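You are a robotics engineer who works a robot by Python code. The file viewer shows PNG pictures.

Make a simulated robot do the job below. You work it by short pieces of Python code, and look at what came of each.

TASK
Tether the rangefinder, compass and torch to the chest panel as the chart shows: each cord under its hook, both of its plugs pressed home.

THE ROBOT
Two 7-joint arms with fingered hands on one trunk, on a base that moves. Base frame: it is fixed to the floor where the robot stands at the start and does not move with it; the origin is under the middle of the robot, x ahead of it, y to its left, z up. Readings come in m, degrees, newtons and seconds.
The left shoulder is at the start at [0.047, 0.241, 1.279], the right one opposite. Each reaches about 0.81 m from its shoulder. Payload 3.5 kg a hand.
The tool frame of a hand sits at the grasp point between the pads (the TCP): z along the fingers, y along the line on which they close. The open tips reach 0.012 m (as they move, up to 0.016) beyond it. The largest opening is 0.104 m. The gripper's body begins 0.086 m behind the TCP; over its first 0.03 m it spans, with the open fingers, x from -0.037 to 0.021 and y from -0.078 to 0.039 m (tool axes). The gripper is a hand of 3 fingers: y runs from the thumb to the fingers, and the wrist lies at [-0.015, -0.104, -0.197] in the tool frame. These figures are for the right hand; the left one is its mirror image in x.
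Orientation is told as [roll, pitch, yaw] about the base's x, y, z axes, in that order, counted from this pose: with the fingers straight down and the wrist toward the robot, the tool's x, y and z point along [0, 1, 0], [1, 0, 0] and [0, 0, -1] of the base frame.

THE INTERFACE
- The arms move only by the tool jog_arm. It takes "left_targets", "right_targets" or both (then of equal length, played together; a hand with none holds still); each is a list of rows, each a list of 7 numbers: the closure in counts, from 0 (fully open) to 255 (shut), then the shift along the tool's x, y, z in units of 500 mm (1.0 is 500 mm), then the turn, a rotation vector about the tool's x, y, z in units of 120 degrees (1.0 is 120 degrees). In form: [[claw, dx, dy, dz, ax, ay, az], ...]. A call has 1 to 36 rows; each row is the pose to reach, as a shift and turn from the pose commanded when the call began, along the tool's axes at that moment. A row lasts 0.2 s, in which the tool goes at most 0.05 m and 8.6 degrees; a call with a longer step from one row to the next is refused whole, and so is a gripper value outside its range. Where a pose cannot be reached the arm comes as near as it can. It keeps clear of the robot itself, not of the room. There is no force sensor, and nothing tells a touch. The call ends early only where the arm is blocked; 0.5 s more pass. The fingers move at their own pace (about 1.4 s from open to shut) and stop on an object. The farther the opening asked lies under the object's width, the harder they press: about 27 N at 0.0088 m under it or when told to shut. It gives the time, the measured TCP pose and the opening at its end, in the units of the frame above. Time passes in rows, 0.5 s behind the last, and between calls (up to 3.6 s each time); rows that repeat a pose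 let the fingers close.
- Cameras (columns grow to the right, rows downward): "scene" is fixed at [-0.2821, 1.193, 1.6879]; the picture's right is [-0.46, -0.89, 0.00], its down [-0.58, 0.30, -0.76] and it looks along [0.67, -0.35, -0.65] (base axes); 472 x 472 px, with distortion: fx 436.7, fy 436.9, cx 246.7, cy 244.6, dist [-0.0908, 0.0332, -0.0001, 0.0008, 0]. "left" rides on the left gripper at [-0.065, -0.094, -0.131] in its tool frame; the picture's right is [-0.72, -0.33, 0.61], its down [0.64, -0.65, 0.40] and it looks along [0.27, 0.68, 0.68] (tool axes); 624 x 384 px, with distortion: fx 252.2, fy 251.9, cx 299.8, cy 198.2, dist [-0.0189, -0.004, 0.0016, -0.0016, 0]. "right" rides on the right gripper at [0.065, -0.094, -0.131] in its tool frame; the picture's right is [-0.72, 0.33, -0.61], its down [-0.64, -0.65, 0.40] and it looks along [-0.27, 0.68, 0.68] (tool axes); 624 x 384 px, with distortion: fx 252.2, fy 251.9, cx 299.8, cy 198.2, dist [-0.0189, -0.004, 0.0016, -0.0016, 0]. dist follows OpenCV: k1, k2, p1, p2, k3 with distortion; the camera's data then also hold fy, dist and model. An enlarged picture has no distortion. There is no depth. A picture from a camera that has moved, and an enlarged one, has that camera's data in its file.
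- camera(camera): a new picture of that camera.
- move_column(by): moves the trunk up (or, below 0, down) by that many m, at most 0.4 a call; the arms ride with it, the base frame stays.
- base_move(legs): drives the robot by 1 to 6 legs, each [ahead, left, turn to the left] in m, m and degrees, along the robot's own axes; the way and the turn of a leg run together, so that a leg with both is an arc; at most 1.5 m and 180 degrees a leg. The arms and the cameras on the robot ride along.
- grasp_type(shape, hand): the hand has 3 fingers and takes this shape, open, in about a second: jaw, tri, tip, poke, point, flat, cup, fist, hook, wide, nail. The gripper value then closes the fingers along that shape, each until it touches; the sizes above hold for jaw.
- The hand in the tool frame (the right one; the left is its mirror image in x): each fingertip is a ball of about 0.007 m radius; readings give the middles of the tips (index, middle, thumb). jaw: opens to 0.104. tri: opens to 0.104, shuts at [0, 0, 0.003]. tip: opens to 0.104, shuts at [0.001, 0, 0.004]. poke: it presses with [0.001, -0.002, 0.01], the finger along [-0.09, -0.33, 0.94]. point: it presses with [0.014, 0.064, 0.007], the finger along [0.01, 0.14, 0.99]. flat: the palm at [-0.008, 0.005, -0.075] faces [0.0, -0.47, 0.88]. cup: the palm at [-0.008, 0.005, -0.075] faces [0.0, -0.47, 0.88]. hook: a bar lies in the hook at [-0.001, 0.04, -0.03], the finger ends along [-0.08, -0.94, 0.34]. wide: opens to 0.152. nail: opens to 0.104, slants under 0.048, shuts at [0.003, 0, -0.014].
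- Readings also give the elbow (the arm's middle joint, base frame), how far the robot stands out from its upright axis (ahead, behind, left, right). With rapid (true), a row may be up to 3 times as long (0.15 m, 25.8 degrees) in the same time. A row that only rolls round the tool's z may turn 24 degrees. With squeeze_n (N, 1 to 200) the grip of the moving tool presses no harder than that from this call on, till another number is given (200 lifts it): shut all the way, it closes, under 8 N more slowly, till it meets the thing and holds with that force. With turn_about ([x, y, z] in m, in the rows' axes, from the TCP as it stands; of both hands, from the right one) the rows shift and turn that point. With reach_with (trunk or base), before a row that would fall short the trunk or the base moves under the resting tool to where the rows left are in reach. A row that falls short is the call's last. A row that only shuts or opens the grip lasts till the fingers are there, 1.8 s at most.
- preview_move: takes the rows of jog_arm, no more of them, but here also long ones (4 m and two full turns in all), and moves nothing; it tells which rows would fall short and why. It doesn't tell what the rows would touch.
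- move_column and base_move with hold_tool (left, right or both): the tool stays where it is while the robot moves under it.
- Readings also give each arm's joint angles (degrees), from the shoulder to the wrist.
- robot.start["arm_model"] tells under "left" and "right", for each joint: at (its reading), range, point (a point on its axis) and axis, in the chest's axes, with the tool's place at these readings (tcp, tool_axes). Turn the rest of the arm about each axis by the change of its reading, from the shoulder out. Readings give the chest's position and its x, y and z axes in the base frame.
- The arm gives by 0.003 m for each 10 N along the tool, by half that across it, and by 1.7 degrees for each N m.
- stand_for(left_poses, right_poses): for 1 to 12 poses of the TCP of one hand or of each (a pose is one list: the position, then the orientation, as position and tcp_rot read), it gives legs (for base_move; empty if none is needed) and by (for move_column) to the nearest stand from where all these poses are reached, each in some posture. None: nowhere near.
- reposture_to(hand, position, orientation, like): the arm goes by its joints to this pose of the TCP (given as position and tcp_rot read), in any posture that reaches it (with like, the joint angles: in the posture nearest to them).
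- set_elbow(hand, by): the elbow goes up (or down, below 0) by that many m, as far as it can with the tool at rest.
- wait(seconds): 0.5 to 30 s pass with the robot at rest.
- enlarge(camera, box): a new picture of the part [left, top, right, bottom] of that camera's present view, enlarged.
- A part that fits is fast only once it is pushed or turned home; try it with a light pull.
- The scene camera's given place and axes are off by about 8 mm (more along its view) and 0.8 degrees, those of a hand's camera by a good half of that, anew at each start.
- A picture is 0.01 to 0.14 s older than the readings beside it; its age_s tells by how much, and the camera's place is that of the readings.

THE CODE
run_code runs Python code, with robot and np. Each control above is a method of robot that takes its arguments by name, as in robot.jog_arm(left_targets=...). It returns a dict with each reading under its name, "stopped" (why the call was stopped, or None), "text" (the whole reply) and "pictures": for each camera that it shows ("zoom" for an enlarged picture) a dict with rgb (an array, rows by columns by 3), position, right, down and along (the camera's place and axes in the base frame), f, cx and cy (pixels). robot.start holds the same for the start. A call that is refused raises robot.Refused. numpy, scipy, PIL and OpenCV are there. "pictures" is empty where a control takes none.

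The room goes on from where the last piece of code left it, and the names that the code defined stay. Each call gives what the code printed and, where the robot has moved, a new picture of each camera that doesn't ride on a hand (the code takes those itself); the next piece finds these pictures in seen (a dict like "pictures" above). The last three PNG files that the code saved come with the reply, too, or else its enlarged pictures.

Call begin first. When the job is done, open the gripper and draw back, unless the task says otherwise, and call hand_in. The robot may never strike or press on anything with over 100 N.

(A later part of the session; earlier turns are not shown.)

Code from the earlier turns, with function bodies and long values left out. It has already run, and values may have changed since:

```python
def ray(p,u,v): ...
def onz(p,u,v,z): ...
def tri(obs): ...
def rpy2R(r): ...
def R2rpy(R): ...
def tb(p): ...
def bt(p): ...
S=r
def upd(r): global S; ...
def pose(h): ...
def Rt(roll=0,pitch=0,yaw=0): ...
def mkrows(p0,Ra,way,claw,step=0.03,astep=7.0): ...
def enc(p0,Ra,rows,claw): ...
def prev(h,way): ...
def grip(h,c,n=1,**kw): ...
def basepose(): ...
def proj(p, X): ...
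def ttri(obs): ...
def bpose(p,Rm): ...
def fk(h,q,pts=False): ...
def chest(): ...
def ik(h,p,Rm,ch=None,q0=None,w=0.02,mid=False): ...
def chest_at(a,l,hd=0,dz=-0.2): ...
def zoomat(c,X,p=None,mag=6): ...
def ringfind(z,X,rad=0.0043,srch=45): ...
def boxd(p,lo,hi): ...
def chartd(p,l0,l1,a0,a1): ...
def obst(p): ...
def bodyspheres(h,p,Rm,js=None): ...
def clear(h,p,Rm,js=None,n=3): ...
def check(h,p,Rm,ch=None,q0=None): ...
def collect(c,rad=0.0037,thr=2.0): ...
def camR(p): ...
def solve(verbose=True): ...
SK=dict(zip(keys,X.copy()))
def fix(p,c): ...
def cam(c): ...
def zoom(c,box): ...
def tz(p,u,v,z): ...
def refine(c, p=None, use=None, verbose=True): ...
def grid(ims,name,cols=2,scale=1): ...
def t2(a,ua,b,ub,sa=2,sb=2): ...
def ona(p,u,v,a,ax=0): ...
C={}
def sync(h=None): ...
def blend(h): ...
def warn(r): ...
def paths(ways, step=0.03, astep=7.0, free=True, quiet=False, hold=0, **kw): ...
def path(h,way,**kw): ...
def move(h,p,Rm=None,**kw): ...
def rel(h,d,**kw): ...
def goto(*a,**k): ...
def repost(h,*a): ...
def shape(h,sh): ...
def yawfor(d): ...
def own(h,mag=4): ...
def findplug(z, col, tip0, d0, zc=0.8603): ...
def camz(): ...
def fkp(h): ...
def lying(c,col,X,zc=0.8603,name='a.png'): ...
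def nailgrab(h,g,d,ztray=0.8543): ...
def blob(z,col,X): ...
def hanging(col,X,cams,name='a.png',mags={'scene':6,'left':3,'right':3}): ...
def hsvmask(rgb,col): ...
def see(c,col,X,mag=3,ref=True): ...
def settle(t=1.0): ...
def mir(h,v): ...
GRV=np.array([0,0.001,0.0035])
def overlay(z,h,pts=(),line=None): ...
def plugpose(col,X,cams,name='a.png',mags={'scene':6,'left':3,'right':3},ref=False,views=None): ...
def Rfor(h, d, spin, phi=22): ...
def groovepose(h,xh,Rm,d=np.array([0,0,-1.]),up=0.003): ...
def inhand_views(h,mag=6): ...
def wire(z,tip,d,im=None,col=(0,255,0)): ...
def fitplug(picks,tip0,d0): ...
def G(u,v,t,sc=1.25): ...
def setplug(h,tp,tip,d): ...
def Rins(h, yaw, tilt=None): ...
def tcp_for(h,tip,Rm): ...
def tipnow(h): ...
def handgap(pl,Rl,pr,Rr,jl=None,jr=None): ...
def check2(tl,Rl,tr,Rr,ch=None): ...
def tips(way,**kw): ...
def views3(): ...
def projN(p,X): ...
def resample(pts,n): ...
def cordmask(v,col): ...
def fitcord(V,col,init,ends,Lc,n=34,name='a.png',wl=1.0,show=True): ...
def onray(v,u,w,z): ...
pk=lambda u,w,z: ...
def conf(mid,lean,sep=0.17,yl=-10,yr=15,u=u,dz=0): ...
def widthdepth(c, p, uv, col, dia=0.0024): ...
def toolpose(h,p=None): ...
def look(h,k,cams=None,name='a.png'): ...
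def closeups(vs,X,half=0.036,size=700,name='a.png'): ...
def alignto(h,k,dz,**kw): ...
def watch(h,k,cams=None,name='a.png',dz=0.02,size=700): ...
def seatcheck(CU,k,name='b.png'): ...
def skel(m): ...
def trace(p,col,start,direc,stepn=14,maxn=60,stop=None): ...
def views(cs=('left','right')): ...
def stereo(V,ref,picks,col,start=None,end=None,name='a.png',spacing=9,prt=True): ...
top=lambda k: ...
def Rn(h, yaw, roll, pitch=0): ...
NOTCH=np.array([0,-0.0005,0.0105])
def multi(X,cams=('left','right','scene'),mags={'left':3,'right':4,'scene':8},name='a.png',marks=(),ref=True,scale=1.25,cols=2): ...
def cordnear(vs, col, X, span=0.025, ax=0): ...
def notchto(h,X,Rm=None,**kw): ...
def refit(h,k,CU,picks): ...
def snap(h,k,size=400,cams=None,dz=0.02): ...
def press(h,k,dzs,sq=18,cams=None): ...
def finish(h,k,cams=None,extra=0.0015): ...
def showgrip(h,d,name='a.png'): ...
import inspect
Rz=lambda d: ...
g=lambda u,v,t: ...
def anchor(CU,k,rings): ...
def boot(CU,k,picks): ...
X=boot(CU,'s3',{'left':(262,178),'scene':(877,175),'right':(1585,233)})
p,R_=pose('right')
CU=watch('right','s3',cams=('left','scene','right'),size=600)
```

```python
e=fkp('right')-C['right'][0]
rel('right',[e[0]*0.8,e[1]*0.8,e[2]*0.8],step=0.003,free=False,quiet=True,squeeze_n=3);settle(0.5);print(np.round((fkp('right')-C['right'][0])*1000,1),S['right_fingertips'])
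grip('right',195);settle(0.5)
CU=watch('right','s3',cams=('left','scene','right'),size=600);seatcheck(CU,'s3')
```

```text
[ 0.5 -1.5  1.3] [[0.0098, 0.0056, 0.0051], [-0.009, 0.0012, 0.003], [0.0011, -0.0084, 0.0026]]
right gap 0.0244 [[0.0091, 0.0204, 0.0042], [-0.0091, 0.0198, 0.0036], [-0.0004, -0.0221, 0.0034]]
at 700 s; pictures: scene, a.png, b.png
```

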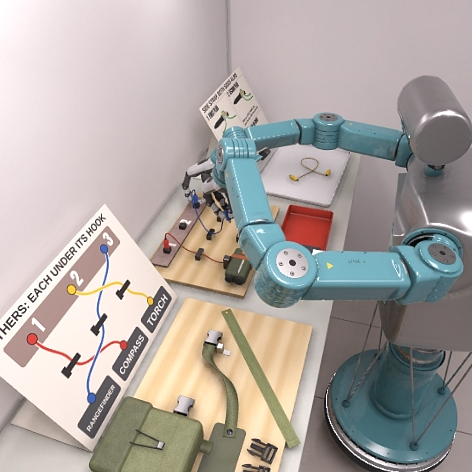

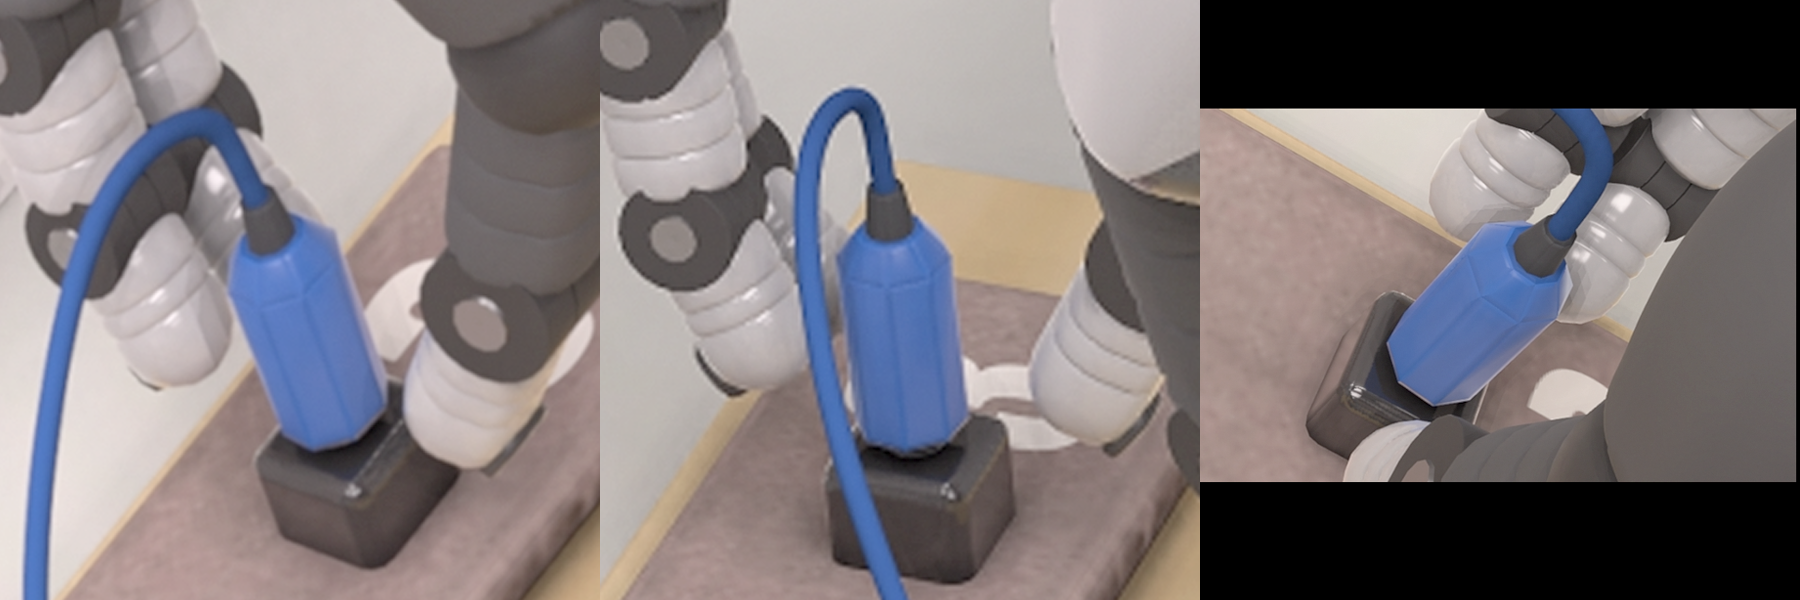

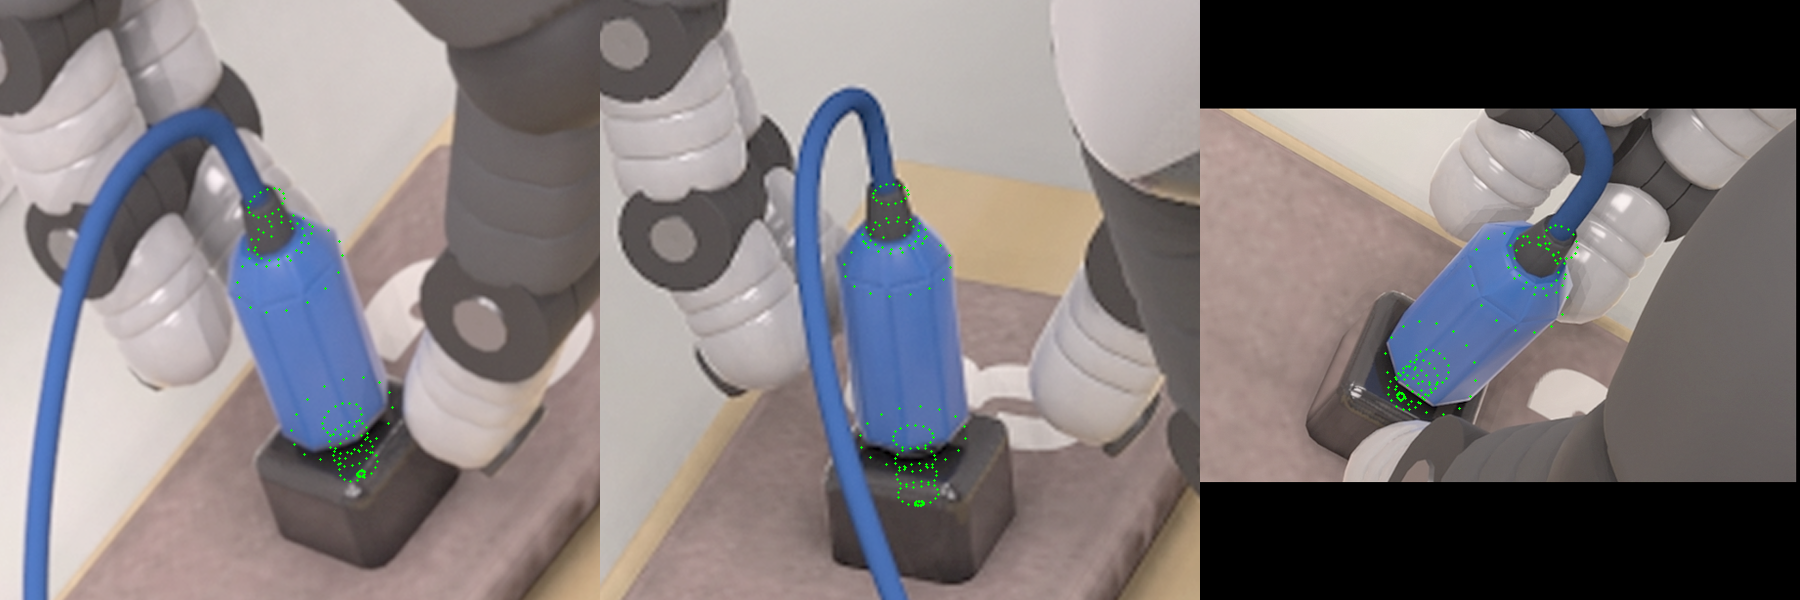

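```python
ims=[]
for k in ('s3','s1','co'):
    cu=watch('right',k,cams=('scene',),dz=0.012,size=600,name='/tmp/t.jpg');z=cu['scene']
    ims.append((255*(wire(z,SK[k]-[0,0,0.0099],np.array([0,0,-1.]))/255.)**0.7).astype(np.uint8))
grid(ims,'a.png',3)
p,R_=pose('right');print(p,R_.T@(SK['s3']+[0,0,0.018]-p),GRV)
```

```text
[ 1.1428 -0.0003  0.9069] [ 0.0036  0.0026 -0.0023] [0.     0.001  0.0035]
at 700 s; pictures: a.png
```

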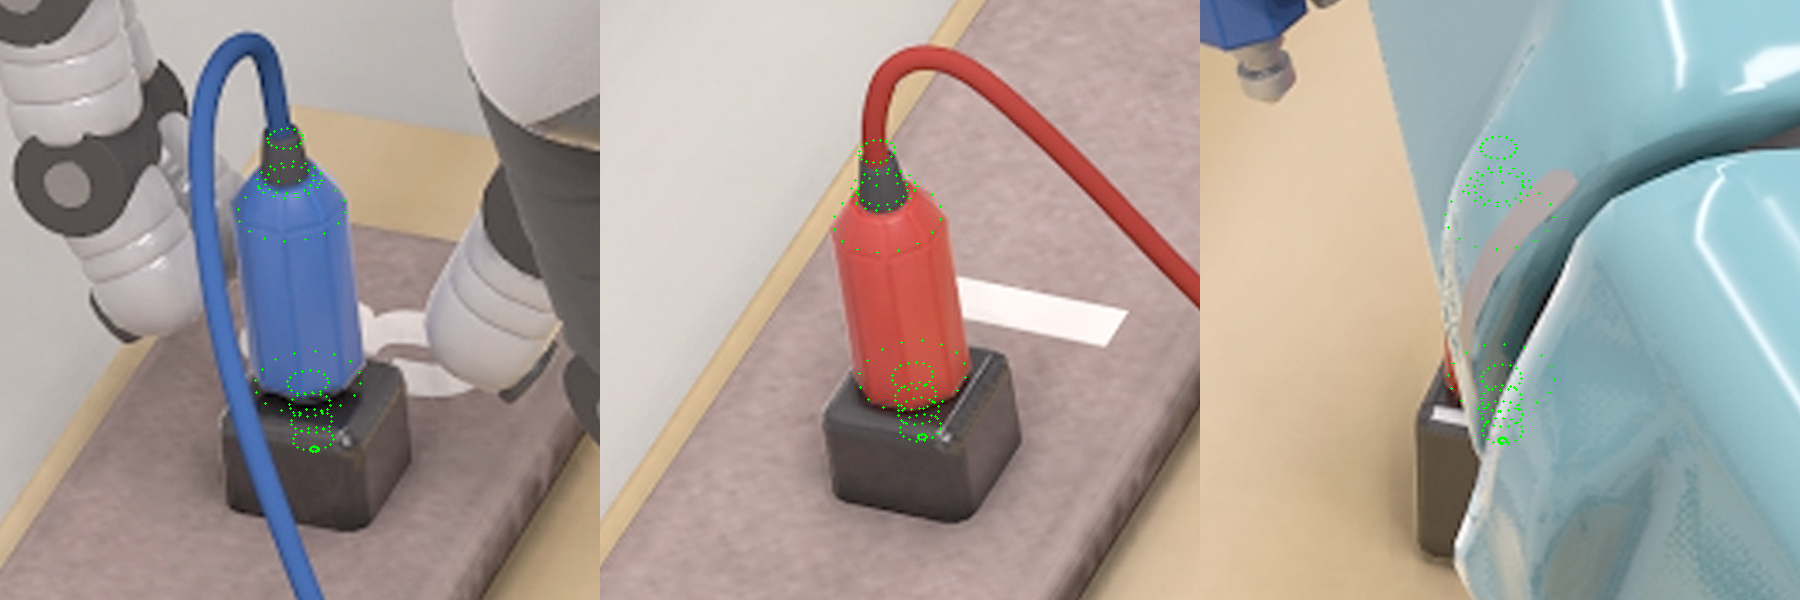

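```python
R_=Rt(6,0,-3)
tp=SK['s3']+[0,0,0.022]-R_@np.array([0,0.0,0.0035])
check('right',tp,R_)
move('right',tp,R_,step=0.003,astep=2);move('right',tp,R_)
grip('right',255,squeeze_n=10);settle(0.7)
rows=[snap('right','s3',cams=('left','scene'),dz=0.01)];print(np.round((fkp('right')-C['right'][0])*1000,1),S['right_fingertips'])
for dd in ([0,0,-0.0025],[0,0,-0.002]):
    rel('right',dd,step=0.002,free=False,quiet=True);settle(0.5);rows.append(snap('right','s3',cams=('left','scene'),dz=0.01));print(np.round((fkp('right')-C['right'][0])*1000,1),S['right_fingertips'])
grid([r[i] for i in range(2) for r in rows],'a.png',3,1.2)
```

```text
right [1.145 0.002 0.917] err 0.0 [104.  10. -89.  47.  69. -60.  45.] [(0.048, 'knuck', 'wall'), (0.065, 'mid', 'wall'), (0.07, 'mid', 'board')]
right at [1.1473 0.0031 0.9179] err [2.  0.8 0.5] deg 0.2 gap 0.0239 q [104.1, 9.8, -88.4, 45.4, 69.3, -60.2, 44.6]
right at [1.1456 0.0026 0.9185] err [0.2 0.3 1.1] deg 0.2 gap 0.0239 q [104.1, 10.2, -88.5, 46.1, 69.1, -60.3, 45.0]
right gap 0.004 [[0.0095, 0.0089, 0.0051], [-0.0081, 0.0082, 0.0039], [0.0003, -0.0118, 0.002]]
[ 0.4 -1.2 -0.9] [[0.0088, 0.0073, 0.004], [-0.0081, 0.0082, 0.0039], [0.0003, -0.0118, 0.002]]
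[ 0.3 -0.2  1.6] [[0.0088, 0.0073, 0.004], [-0.009, 0.0086, 0.0036], [-0.0006, -0.0118, 0.0022]]
[ 0.2 -0.8  2.9] [[0.0088, 0.0073, 0.004], [-0.009, 0.0086, 0.0036], [-0.0006, -0.0118, 0.0022]]
at 706 s; pictures: scene, a.png
```

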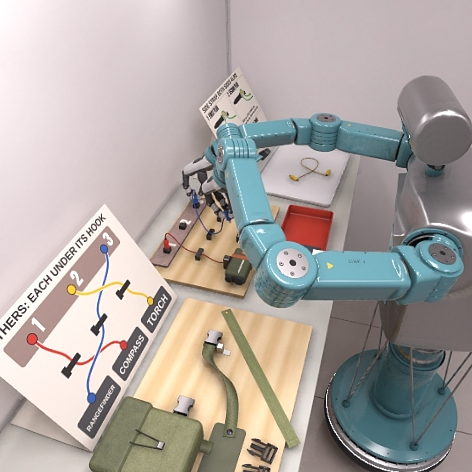

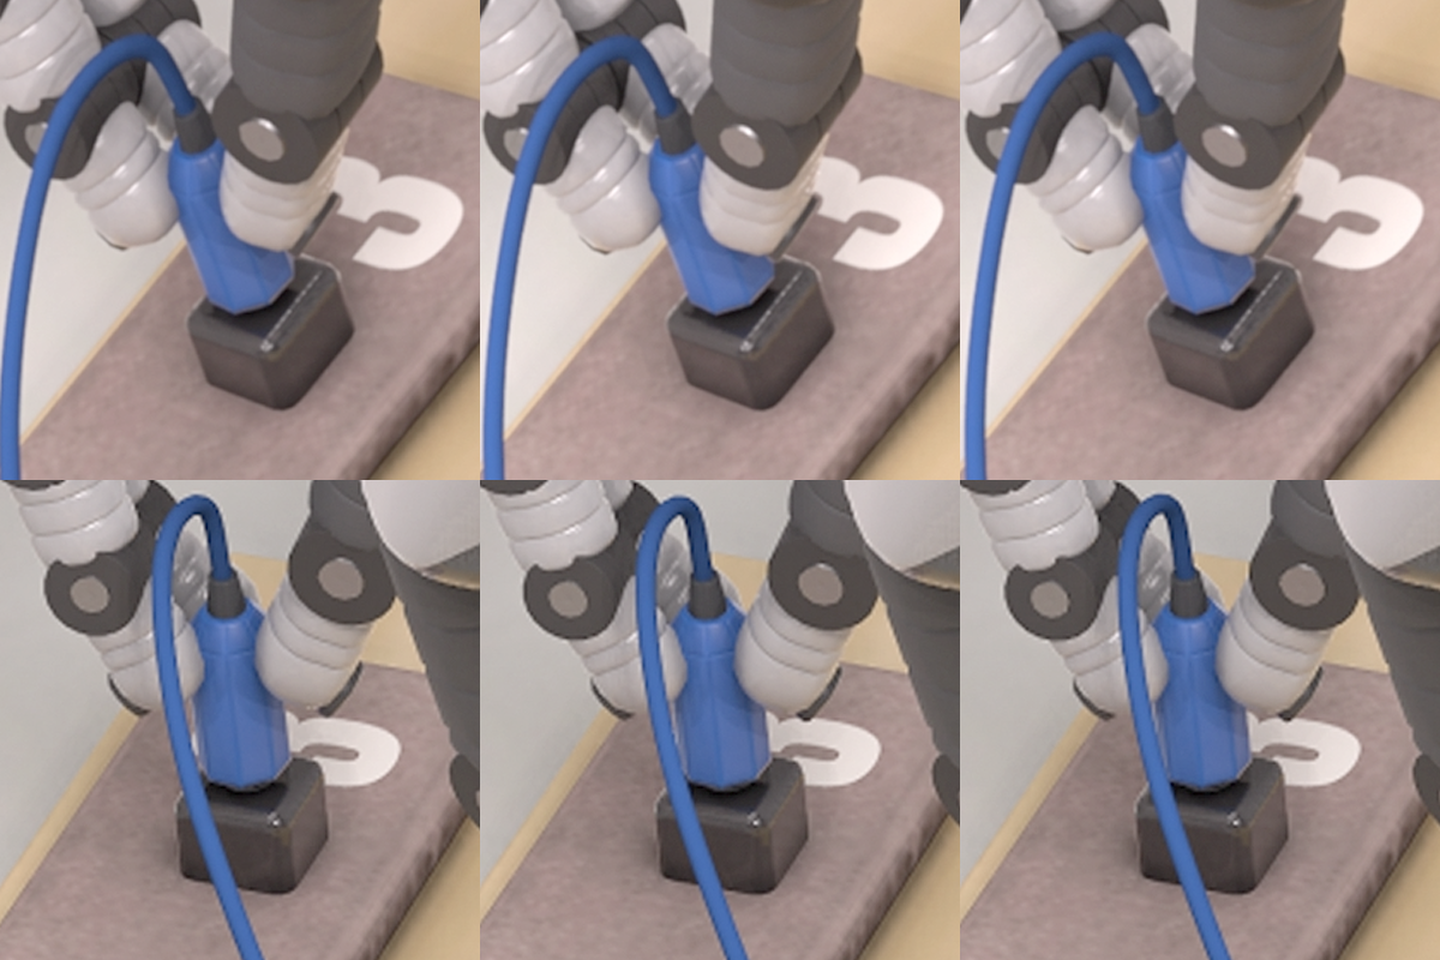

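```python
rows=[]
for dd in ([0,0,-0.0015],[0,0,-0.0015],[0,0,-0.0012]):
    rel('right',dd,step=0.002,free=False,quiet=True,squeeze_n=13);settle(0.5);rows.append(snap('right','s3',cams=('left','scene'),dz=0.01));print(np.round((fkp('right')-C['right'][0])*1000,1),S['right_fingertips'])
grid([r[i] for i in range(2) for r in rows],'a.png',3,1.2)
```

```text
[ 0.5 -1.2  3.6] [[0.0088, 0.0073, 0.004], [-0.009, 0.0086, 0.0036], [0.0002, -0.0113, 0.0016]]
[ 0.8 -1.4  3.8] [[0.0088, 0.0073, 0.004], [-0.009, 0.0086, 0.0036], [0.0002, -0.0113, 0.0016]]
[ 0.5 -2.5  4.7] [[0.0088, 0.0073, 0.004], [-0.009, 0.0086, 0.0036], [0.0002, -0.0113, 0.0016]]
at 709 s; pictures: scene, a.png
```

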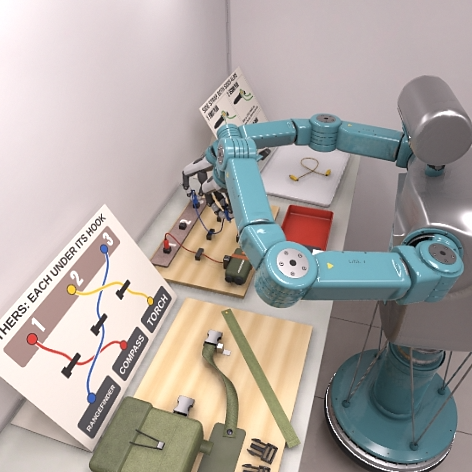

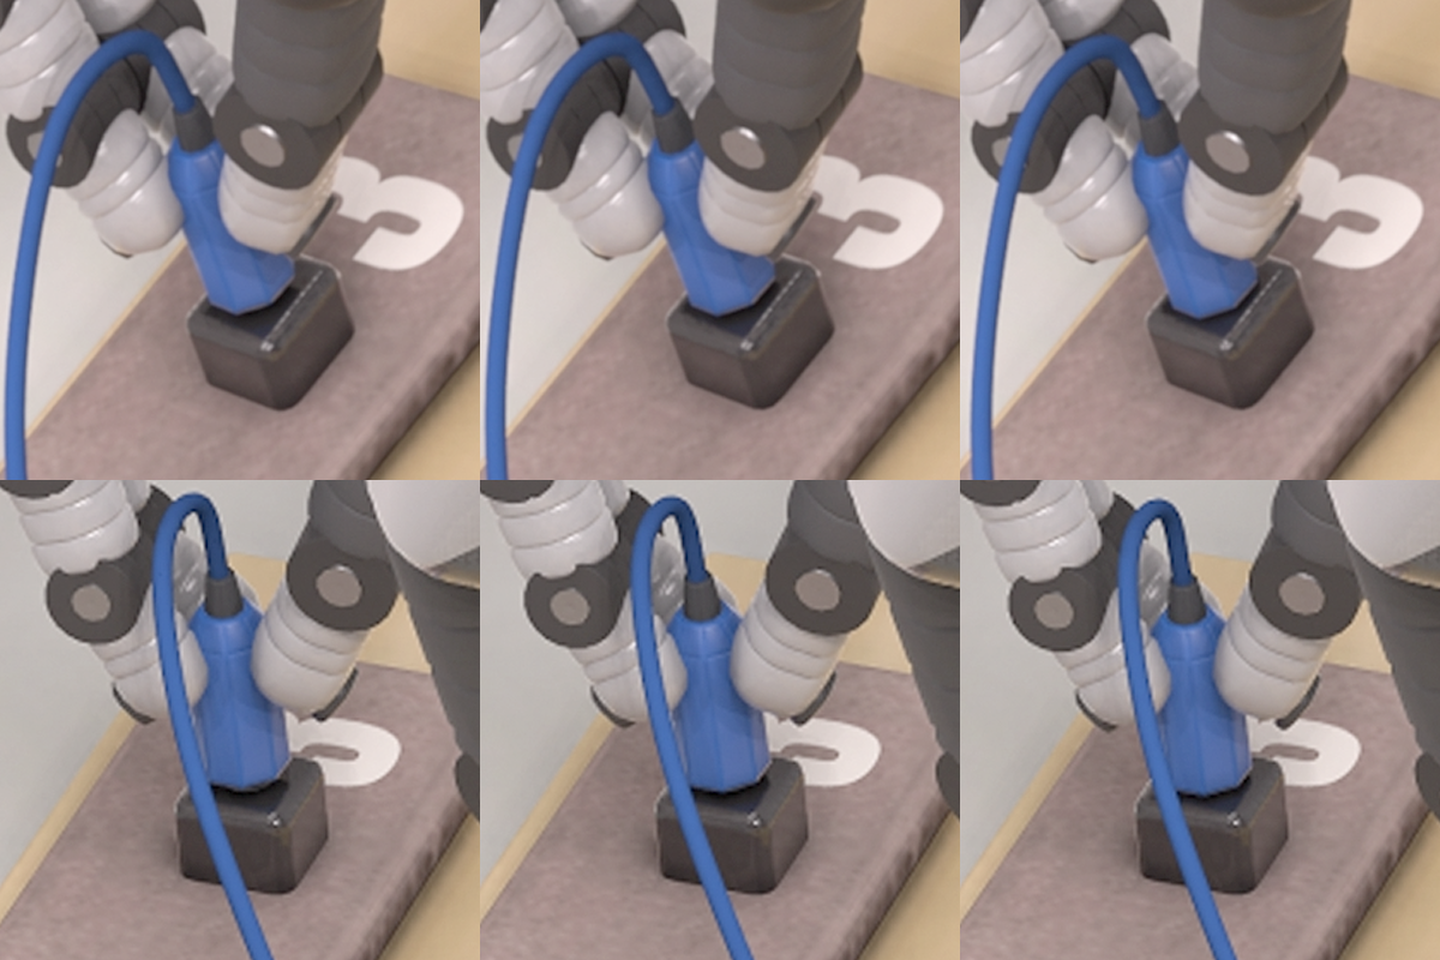

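```python
for dd in ([0,0,-0.0012],[0,0,-0.0012]):
    rel('right',dd,step=0.002,free=False,quiet=True,squeeze_n=13);settle(0.5);print(np.round((fkp('right')-C['right'][0])*1000,1),S['right_fingertips'])
CU=watch('right','s3',cams=('left','scene'),size=700,dz=0.012,name='/tmp/t.jpg');seatcheck(CU,'s3','a.png')
```

```text
[ 0.6 -2.1  4. ] [[0.0088, 0.0073, 0.004], [-0.009, 0.0086, 0.0036], [0.0002, -0.0113, 0.0016]]
[ 0.5 -1.2  5.8] [[0.0088, 0.0073, 0.004], [-0.0087, 0.0073, 0.0038], [0.0005, -0.0106, 0.0022]]
at 711 s; pictures: scene, a.png
```

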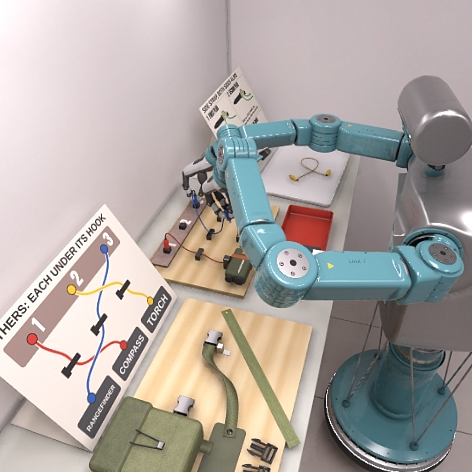

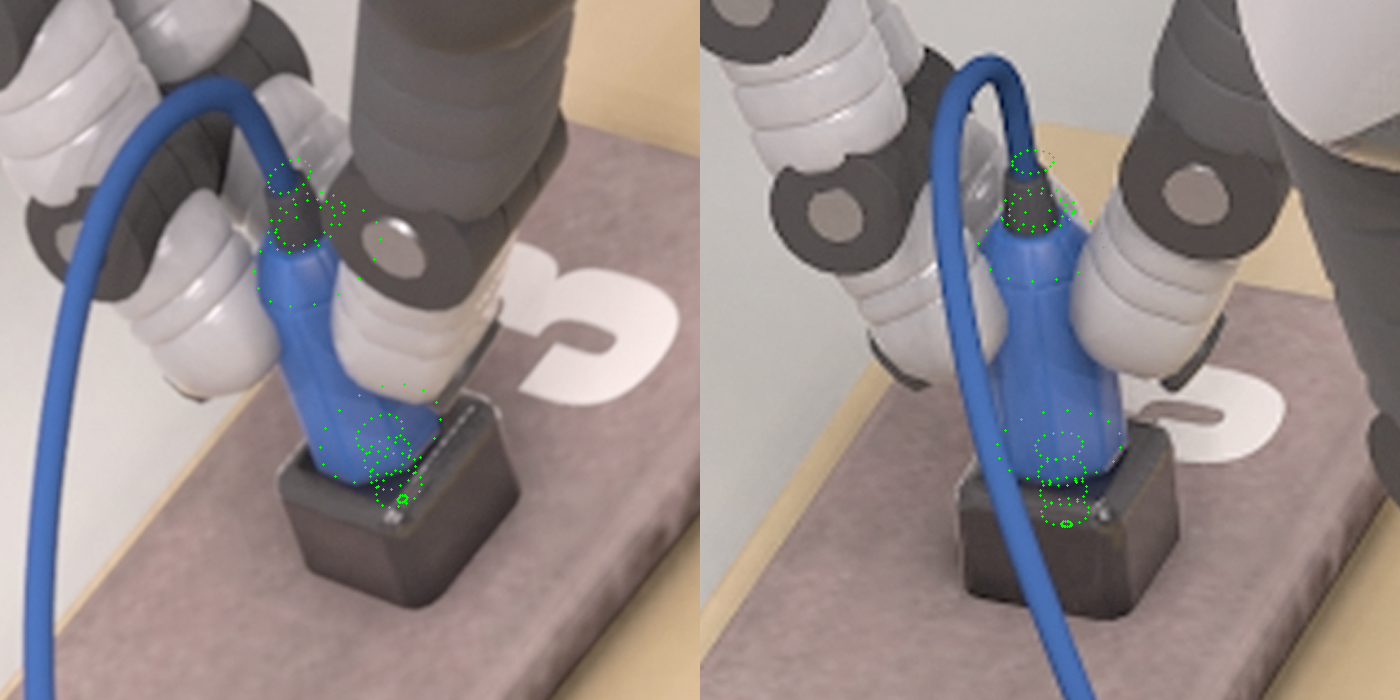

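```python
finish('right','s3',cams=('left','scene','right'),extra=0.0001)
```

```text
give [ 0.5 -1.3  5.9]
pull give [ 0.4 -1.5 -2. ]
right gap 0.024 [[0.0091, 0.0209, 0.0054], [-0.0073, 0.0201, 0.0045], [0.0005, -0.022, 0.0035]]
at 717 s; pictures: scene, a.png
```

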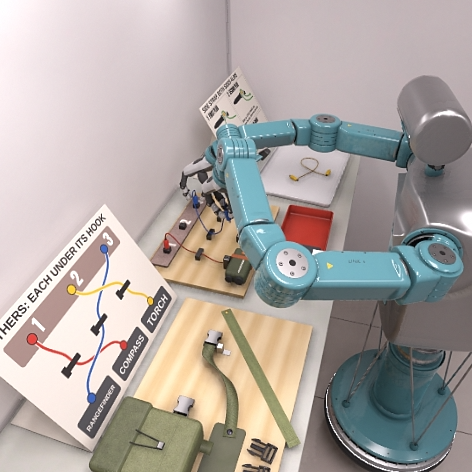

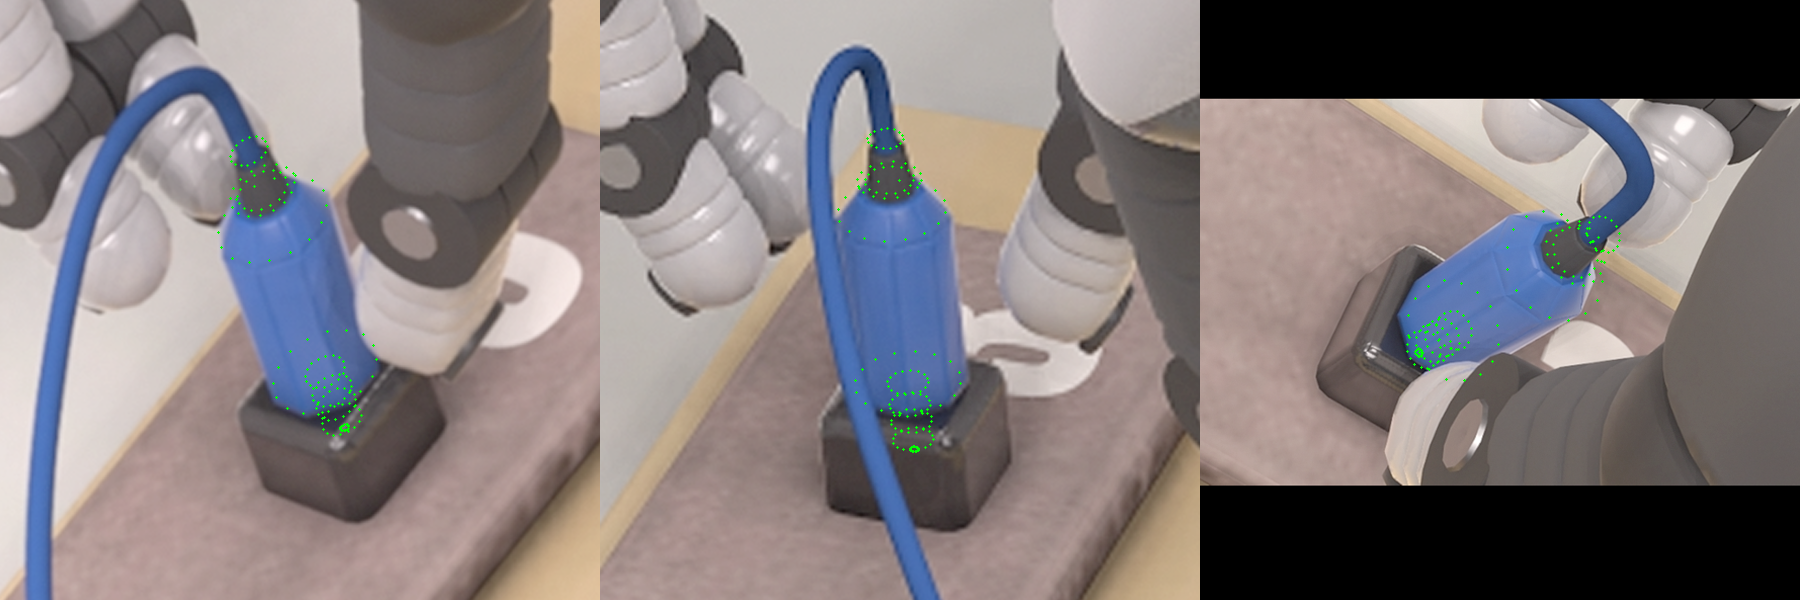

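```python
rel('right',[0,-0.006,0.03],step=0.01);rel('right',[-0.005,-0.02,0.04],step=0.01)
move('right',[1.06,-0.04,1.01],Rt(10,10,25),step=0.02)
grip('right',255,squeeze_n=2);settle(1)
V=views();grid([V['left']['rgb'],V['right']['rgb']],'a.png',2,1.4)
print(S['right_fingertips'],S['left_finger_gap'])
```

```text
right at [ 1.1443 -0.0056  0.9445] err [-1.5 -1.1  1.1] deg 0.15 gap 0.0241 q [107.3, 11.2, -89.1, 46.6, 71.9, -61.9, 43.8]
right at [ 1.1411 -0.0255  0.9844] err [ 0.7 -0.8  0.7] deg 0.11 gap 0.0241 q [110.6, 14.3, -86.8, 48.9, 73.3, -66.0, 41.5]
right at [ 1.0618 -0.0412  1.0104] err [ 1.8 -1.2  0.4] deg 0.18 gap 0.0241 q [111.4, 23.6, -79.2, 56.2, 93.4, -77.7, 11.5]
right gap 0.0 [[0.0089, 0.0027, 0.0037], [-0.008, 0.0037, 0.0038], [0.0001, -0.0065, 0.0032]]
[[0.0089, 0.0027, 0.0037], [-0.008, 0.0037, 0.0038], [-0.0007, -0.006, 0.0032]] 0.0003
at 723 s; pictures: scene, a.png
```

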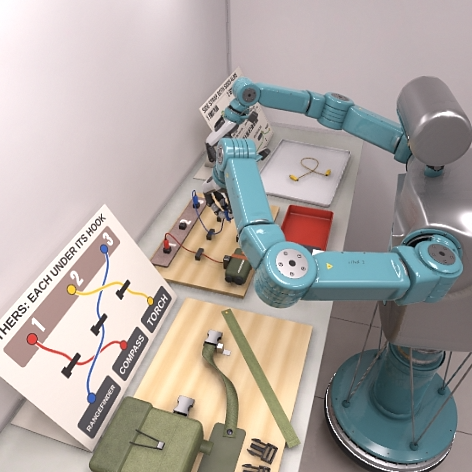

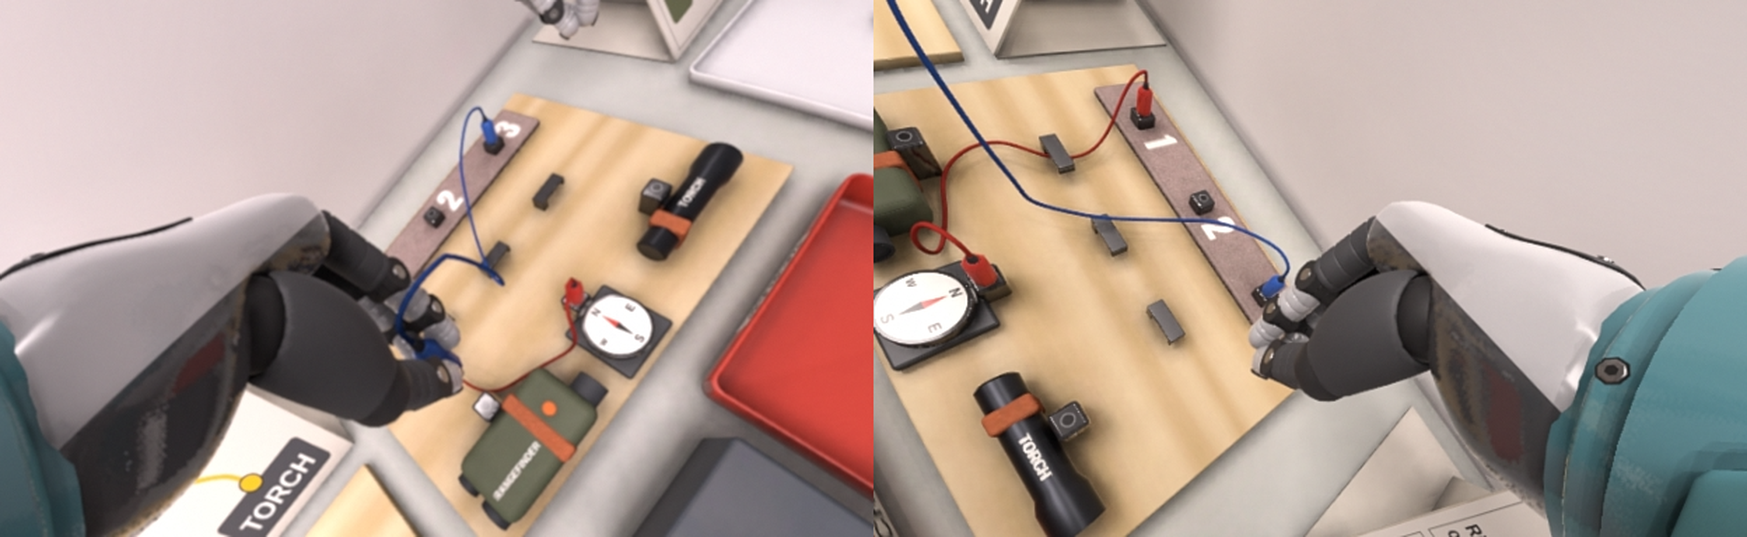

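```python
pk=[((u-874)/1.4,v/1.4) for u,v in [(1286,275),(1283,256),(1260,237),(1220,225),(1160,220),(1100,217),(1055,208),(1027,197),(1000,163),(960,110),(925,60),(893,5)]]
Xc=stereo(V,'right',pk,'blue',top('s3'))
print(pose('left')[0])
```

```text
[[1.1443 0.0034 0.926  0.0018]
 [1.1402 0.0184 0.9504 0.0324]
 [1.1226 0.0315 0.9641 0.0583]
 [1.1039 0.0399 0.9772 0.0826]
 [1.0854 0.0473 0.9865 0.1046]
 [1.0743 0.0576 0.9794 0.1215]
 [1.0688 0.0723 0.9602 0.147 ]
 [1.0662 0.0963 0.9265 0.1884]
 [1.0571 0.124  0.8929 0.2331]
 [1.0475 0.1302 0.8929 0.2478]
 [1.0297 0.1356 0.9044 0.2698]
 [1.0166 0.139  0.9166 0.288 ]
 [1.0094 0.1426 0.9354 0.3085]
 [1.0059 0.146  0.9515 0.3254]
 [1.0024 0.1476 0.9682 0.3426]
 [0.9997 0.1492 0.983  0.3577]
 [0.9976 0.151  0.9959 0.3709]
 [0.9959 0.1551 1.0059 0.3819]
 [0.9964 0.1923 0.9862 0.424 ]
 [0.9957 0.2121 0.9837 0.4525]
 [0.9947 0.2177 0.9927 0.4635]]
[0.9699 0.2099 1.0381]
at 723 s; pictures: a.png
```

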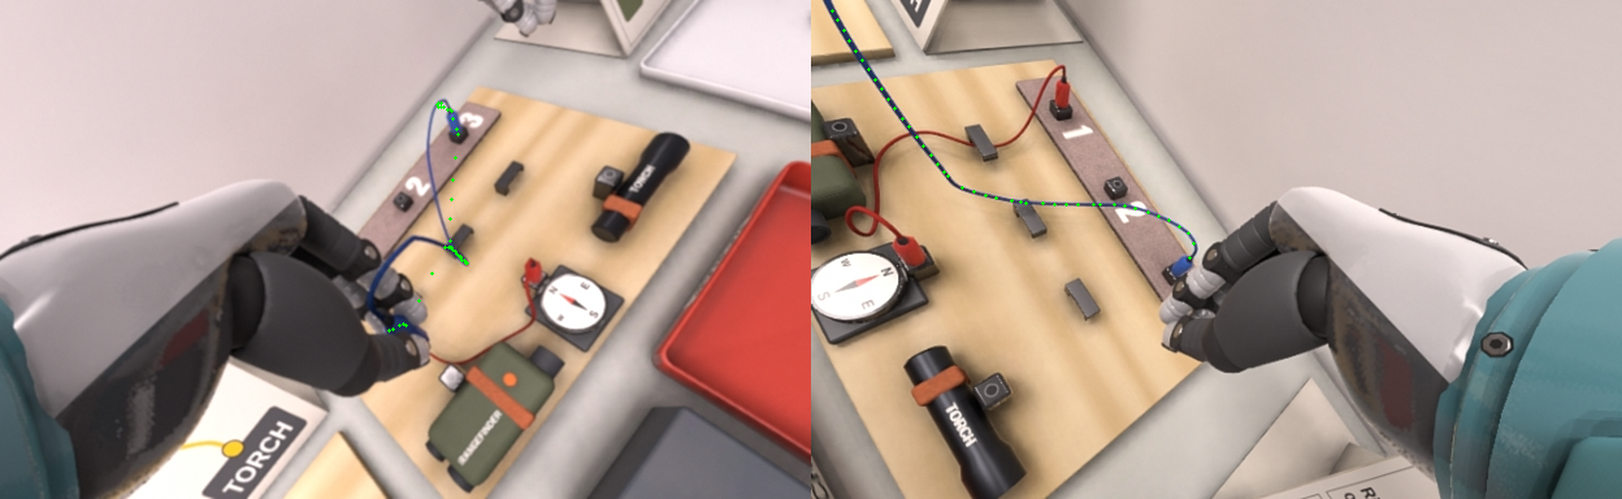

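```python
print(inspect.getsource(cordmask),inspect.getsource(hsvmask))
m=cordmask(V['left'],'blue');im=V['left']['rgb'].copy();im[m]=(0,255,0)
zs=zoomat('scene',np.array([1.07,0.1,0.93]),None,4);m2=cordmask(zs,'blue');im2=zs['rgb'].copy();im2[m2]=(0,255,0)
grid([im,im2],'a.png',2,1.4)
print(V['left']['rgb'][120,326:336])
```

```text
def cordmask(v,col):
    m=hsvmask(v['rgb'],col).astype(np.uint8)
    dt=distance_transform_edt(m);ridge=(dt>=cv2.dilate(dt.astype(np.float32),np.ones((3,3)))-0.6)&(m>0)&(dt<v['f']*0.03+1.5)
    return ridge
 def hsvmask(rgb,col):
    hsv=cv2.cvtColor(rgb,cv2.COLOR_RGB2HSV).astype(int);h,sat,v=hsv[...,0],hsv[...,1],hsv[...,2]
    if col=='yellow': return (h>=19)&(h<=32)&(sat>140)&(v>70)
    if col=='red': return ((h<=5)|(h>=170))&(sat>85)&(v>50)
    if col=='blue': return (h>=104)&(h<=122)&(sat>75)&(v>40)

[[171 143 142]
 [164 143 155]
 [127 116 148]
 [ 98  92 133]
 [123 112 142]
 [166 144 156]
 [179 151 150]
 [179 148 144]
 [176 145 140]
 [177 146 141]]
at 723 s; pictures: a.png
```

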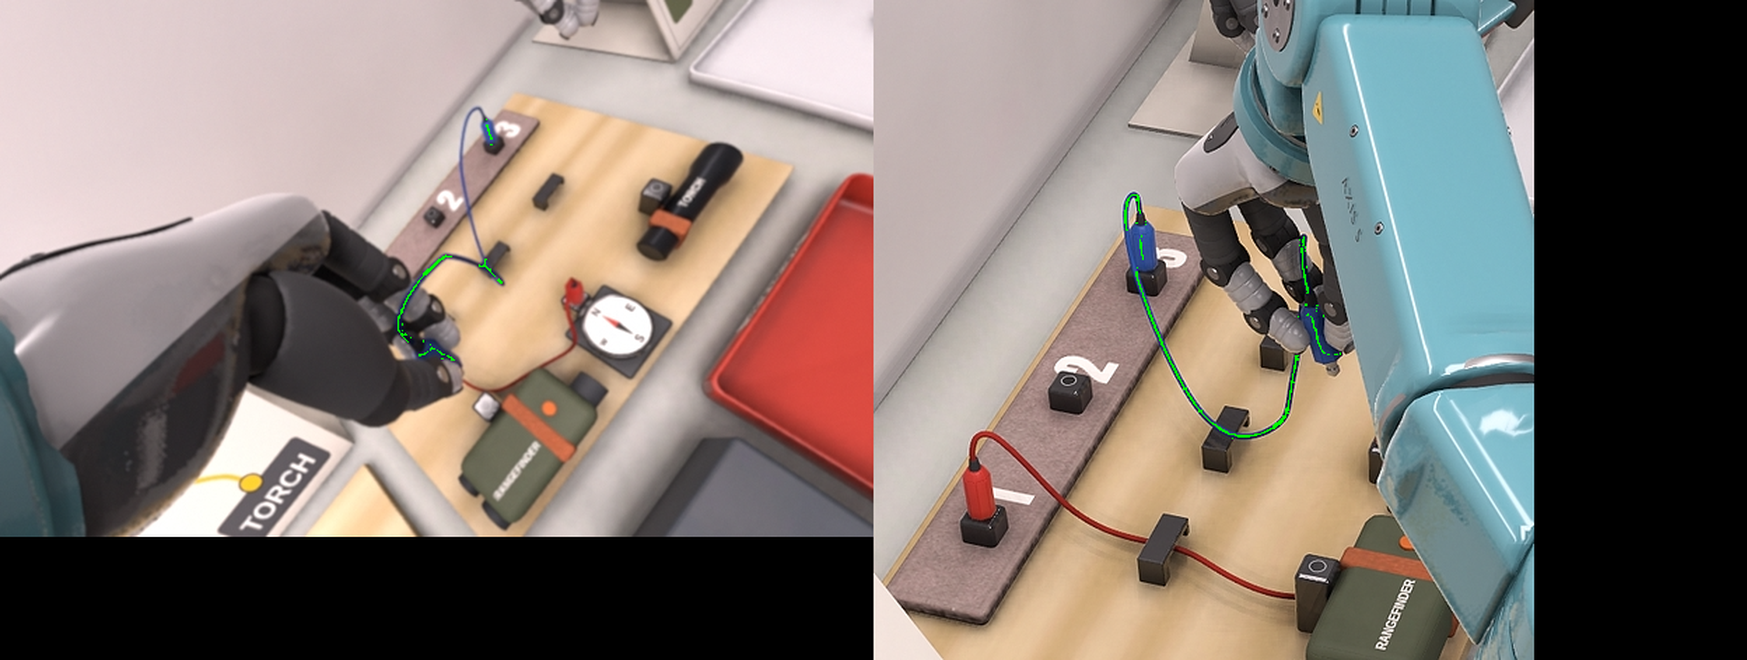

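```python
_hsv=hsvmask
def hsvmask(rgb,col):
    if col=='blue':
        r=rgb.astype(int);return _hsv(rgb,col)|((r[...,2]-r[...,0]>14)&(r[...,2]-r[...,1]>24))
    return _hsv(rgb,col)
V['scene']=zs
Xc=stereo(V,'right',pk,'blue',top('s3'))
```

```text
[[1.1435 0.0037 0.9267 0.0022]
 [1.1442 0.0196 0.9448 0.0313]
 [1.1378 0.0382 0.9416 0.0513]
 [1.1244 0.0522 0.9439 0.0731]
 [1.1171 0.0718 0.9291 0.0997]
 [1.1051 0.0853 0.9181 0.1209]
 [1.0906 0.0988 0.9062 0.1441]
 [1.0739 0.1141 0.8961 0.1689]
 [1.0574 0.1246 0.8922 0.1888]
 [1.0461 0.1305 0.8939 0.2017]
 [1.03   0.1367 0.9028 0.2213]
 [1.0167 0.1396 0.9158 0.2403]
 [1.0093 0.1421 0.9362 0.2623]
 [1.0059 0.146  0.9515 0.2785]
 [1.0025 0.1491 0.9669 0.2947]
 [0.9997 0.1492 0.983  0.3111]
 [0.9976 0.1518 0.9952 0.3237]
 [0.9956 0.1506 1.0099 0.3388]
 [0.9941 0.1539 1.0183 0.348 ]
 [0.9929 0.1593 1.0248 0.3565]
 [0.9921 0.1627 1.0326 0.365 ]]
at 723 s; pictures: a.png
```

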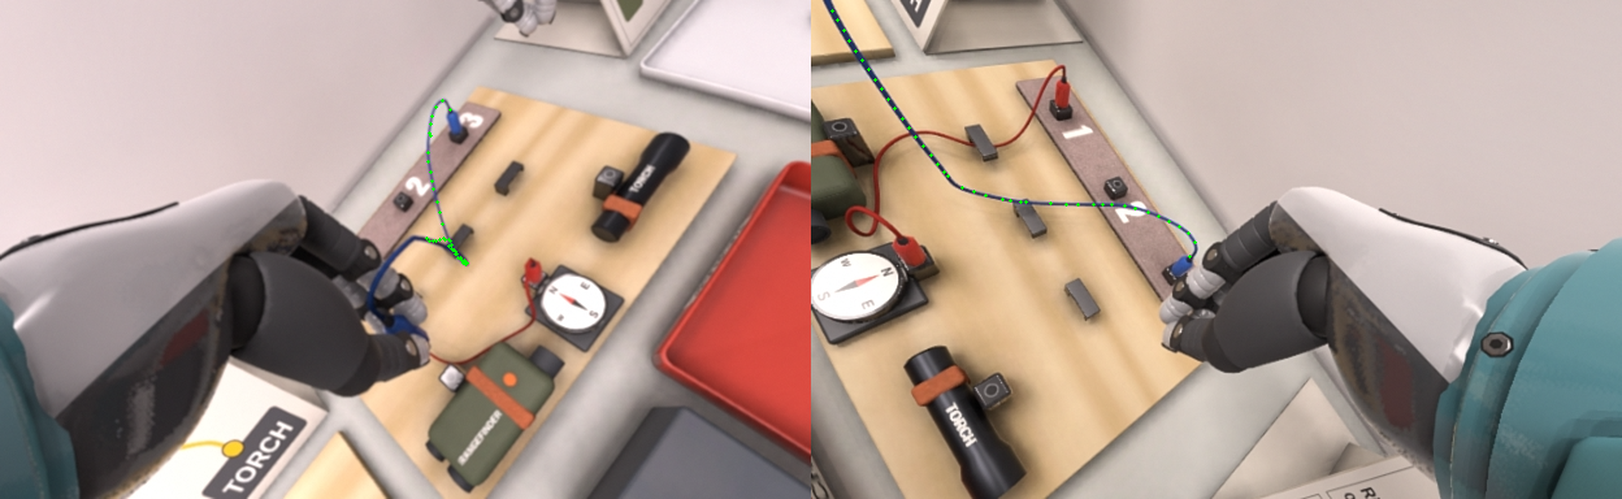

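```python
def chk(pl_,Rl,pr_,Rr):
    pl_=np.array(pl_,float);pr_=np.array(pr_,float)
    ql,el,jl=ik('left',pl_,Rl);qr,er,jr=ik('right',pr_,Rr)
    print('L',round(el,3),np.round(ql),clear('left',pl_,Rl,jl,2),'\nR',round(er,3),np.round(qr),clear('right',pr_,Rr,jr,2),'gap',handgap(pl_,Rl,pr_,Rr,jl,jr))
RLw=Rt(-10,5,-35)
for tl in ([0.93,0.06,1.08],[0.95,0.07,0.97]):
    for pr_,Rr in (([1.05,-0.09,0.99],Rt(15,10,45)),([1.06,-0.08,1.0],Rt(10,0,60))):
        chk(tcp_for('left',tl,RLw),RLw,pr_,Rr)
print('presser')
for yw in (60,70,80):
    Rr=Rn('right',yw,10)
    chk(tcp_for('left',[0.95,0.08,0.965],RLw),RLw,np.array([1.085,0.075,0.8732])-Rr@NOTCH,Rr)
```

```text
L 0.0 [120.  12. -73.  78.  91. -82.  39.] [(0.178, 'upper', 'box'), (0.194, 'upper', 'box')] 
R 0.0 [108.  23. -74.  41. 103. -86. -21.] [(0.075, 'palm', 'Rchart'), (0.077, 'palm2', 'Rchart')] gap (0.125, 'knuck', 'camera')
L 0.0 [120.  12. -73.  78.  91. -82.  39.] [(0.178, 'upper', 'box'), (0.194, 'upper', 'box')] 
R 0.0 [107.  22. -70.  38. 107. -85. -41.] [(0.078, 'palm2', 'Rchart'), (0.082, 'flange', 'Rchart')] gap (0.142, 'mid', 'knuck')
L 0.0 [109.  17. -78.  86.  83. -73.  40.] [(0.114, 'mid', 'torch'), (0.126, 'mid', 'comp')] 
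R 0.0 [108.  23. -74.  41. 103. -86. -21.] [(0.075, 'palm', 'Rchart'), (0.077, 'palm2', 'Rchart')] gap (0.124, 'knuck', 'knuck')
L 0.0 [109.  17. -78.  86.  83. -73.  40.] [(0.114, 'mid', 'torch'), (0.126, 'mid', 'comp')] 
R 0.0 [107.  22. -70.  38. 107. -85. -41.] [(0.078, 'palm2', 'Rchart'), (0.082, 'flange', 'Rchart')] gap (0.106, 'knuck', 'knuck')
presser
L 0.0 [108.  19. -78.  87.  83. -72.  40.] [(0.11, 'mid', 'torch'), (0.121, 'mid', 'comp')] 
R 0.0 [ 98.  12. -82.  58.  85. -55. -21.] [(0.039, 'mid', 'board'), (0.05, 'thumb', 'board')] gap (0.003, 'knuck', 'flange')
L 0.0 [108.  19. -78.  87.  83. -72.  40.] [(0.11, 'mid', 'torch'), (0.121, 'mid', 'comp')] 
R 0.0 [ 97.  11. -78.  51.  92. -58. -38.] [(0.039, 'mid', 'board'), (0.05, 'thumb', 'board')] gap (0.013, 'knuck', 'flange')
L 0.0 [108.  19. -78.  87.  83. -72.  40.] [(0.11, 'mid', 'torch'), (0.121, 'mid', 'comp')] 
R 0.0 [ 96.   7. -75.  42.  98. -64. -56.] [(0.039, 'mid', 'board'), (0.05, 'thumb', 'board')] gap (0.024, 'knuck', 'flange')
at 723 s; pictures: none, as the robot has not moved
```

```python
move('right',[1.05,-0.09,0.99],Rt(15,10,45),step=0.02)
def ltip(t,R_=None,**kw):
    R_=C['left'][1] if R_ is None else R_
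    return move('left',tcp_for('left',t,R_),R_,**kw)
ltip([0.95,0.19,1.06],RLw,step=0.015);ltip([0.935,0.05,1.085],step=0.015);ltip([0.945,0.05,1.02],step=0.01);settle(1)
def trio(X=(1.05,0.1,0.9),mag=4,name='a.png'):
    V=views();V['scene']=zoomat('scene',np.array(X),None,mag)
    grid([V['left']['rgb'],V['right']['rgb'],V['scene']['rgb']],name,2,1.3);return V
V=trio()
```

```text
right at [ 1.0512 -0.0908  0.9898] err [ 1.2 -0.8 -0.2] deg 0.52 gap 0.0 q [107.1, 23.8, -73.0, 42.0, 102.3, -85.8, -20.4]
left at [0.9571 0.1891 1.0898] err [-0.7  0.7  1.1] deg 0.37 gap 0.0003 q [115.4, 31.8, -70.2, 86.7, 94.4, -83.9, 27.9]
left at [0.9431 0.0492 1.1141] err [0.2 0.7 0.5] deg 0.11 gap 0.0003 q [121.5, 10.1, -73.6, 73.9, 91.9, -81.7, 37.4]
left at [0.9531 0.0494 1.0501] err [0.3 0.9 1.4] deg 0.08 gap 0.0003 q [114.4, 12.4, -76.2, 79.8, 86.4, -76.4, 39.4]
at 732 s; pictures: scene, a.png
```

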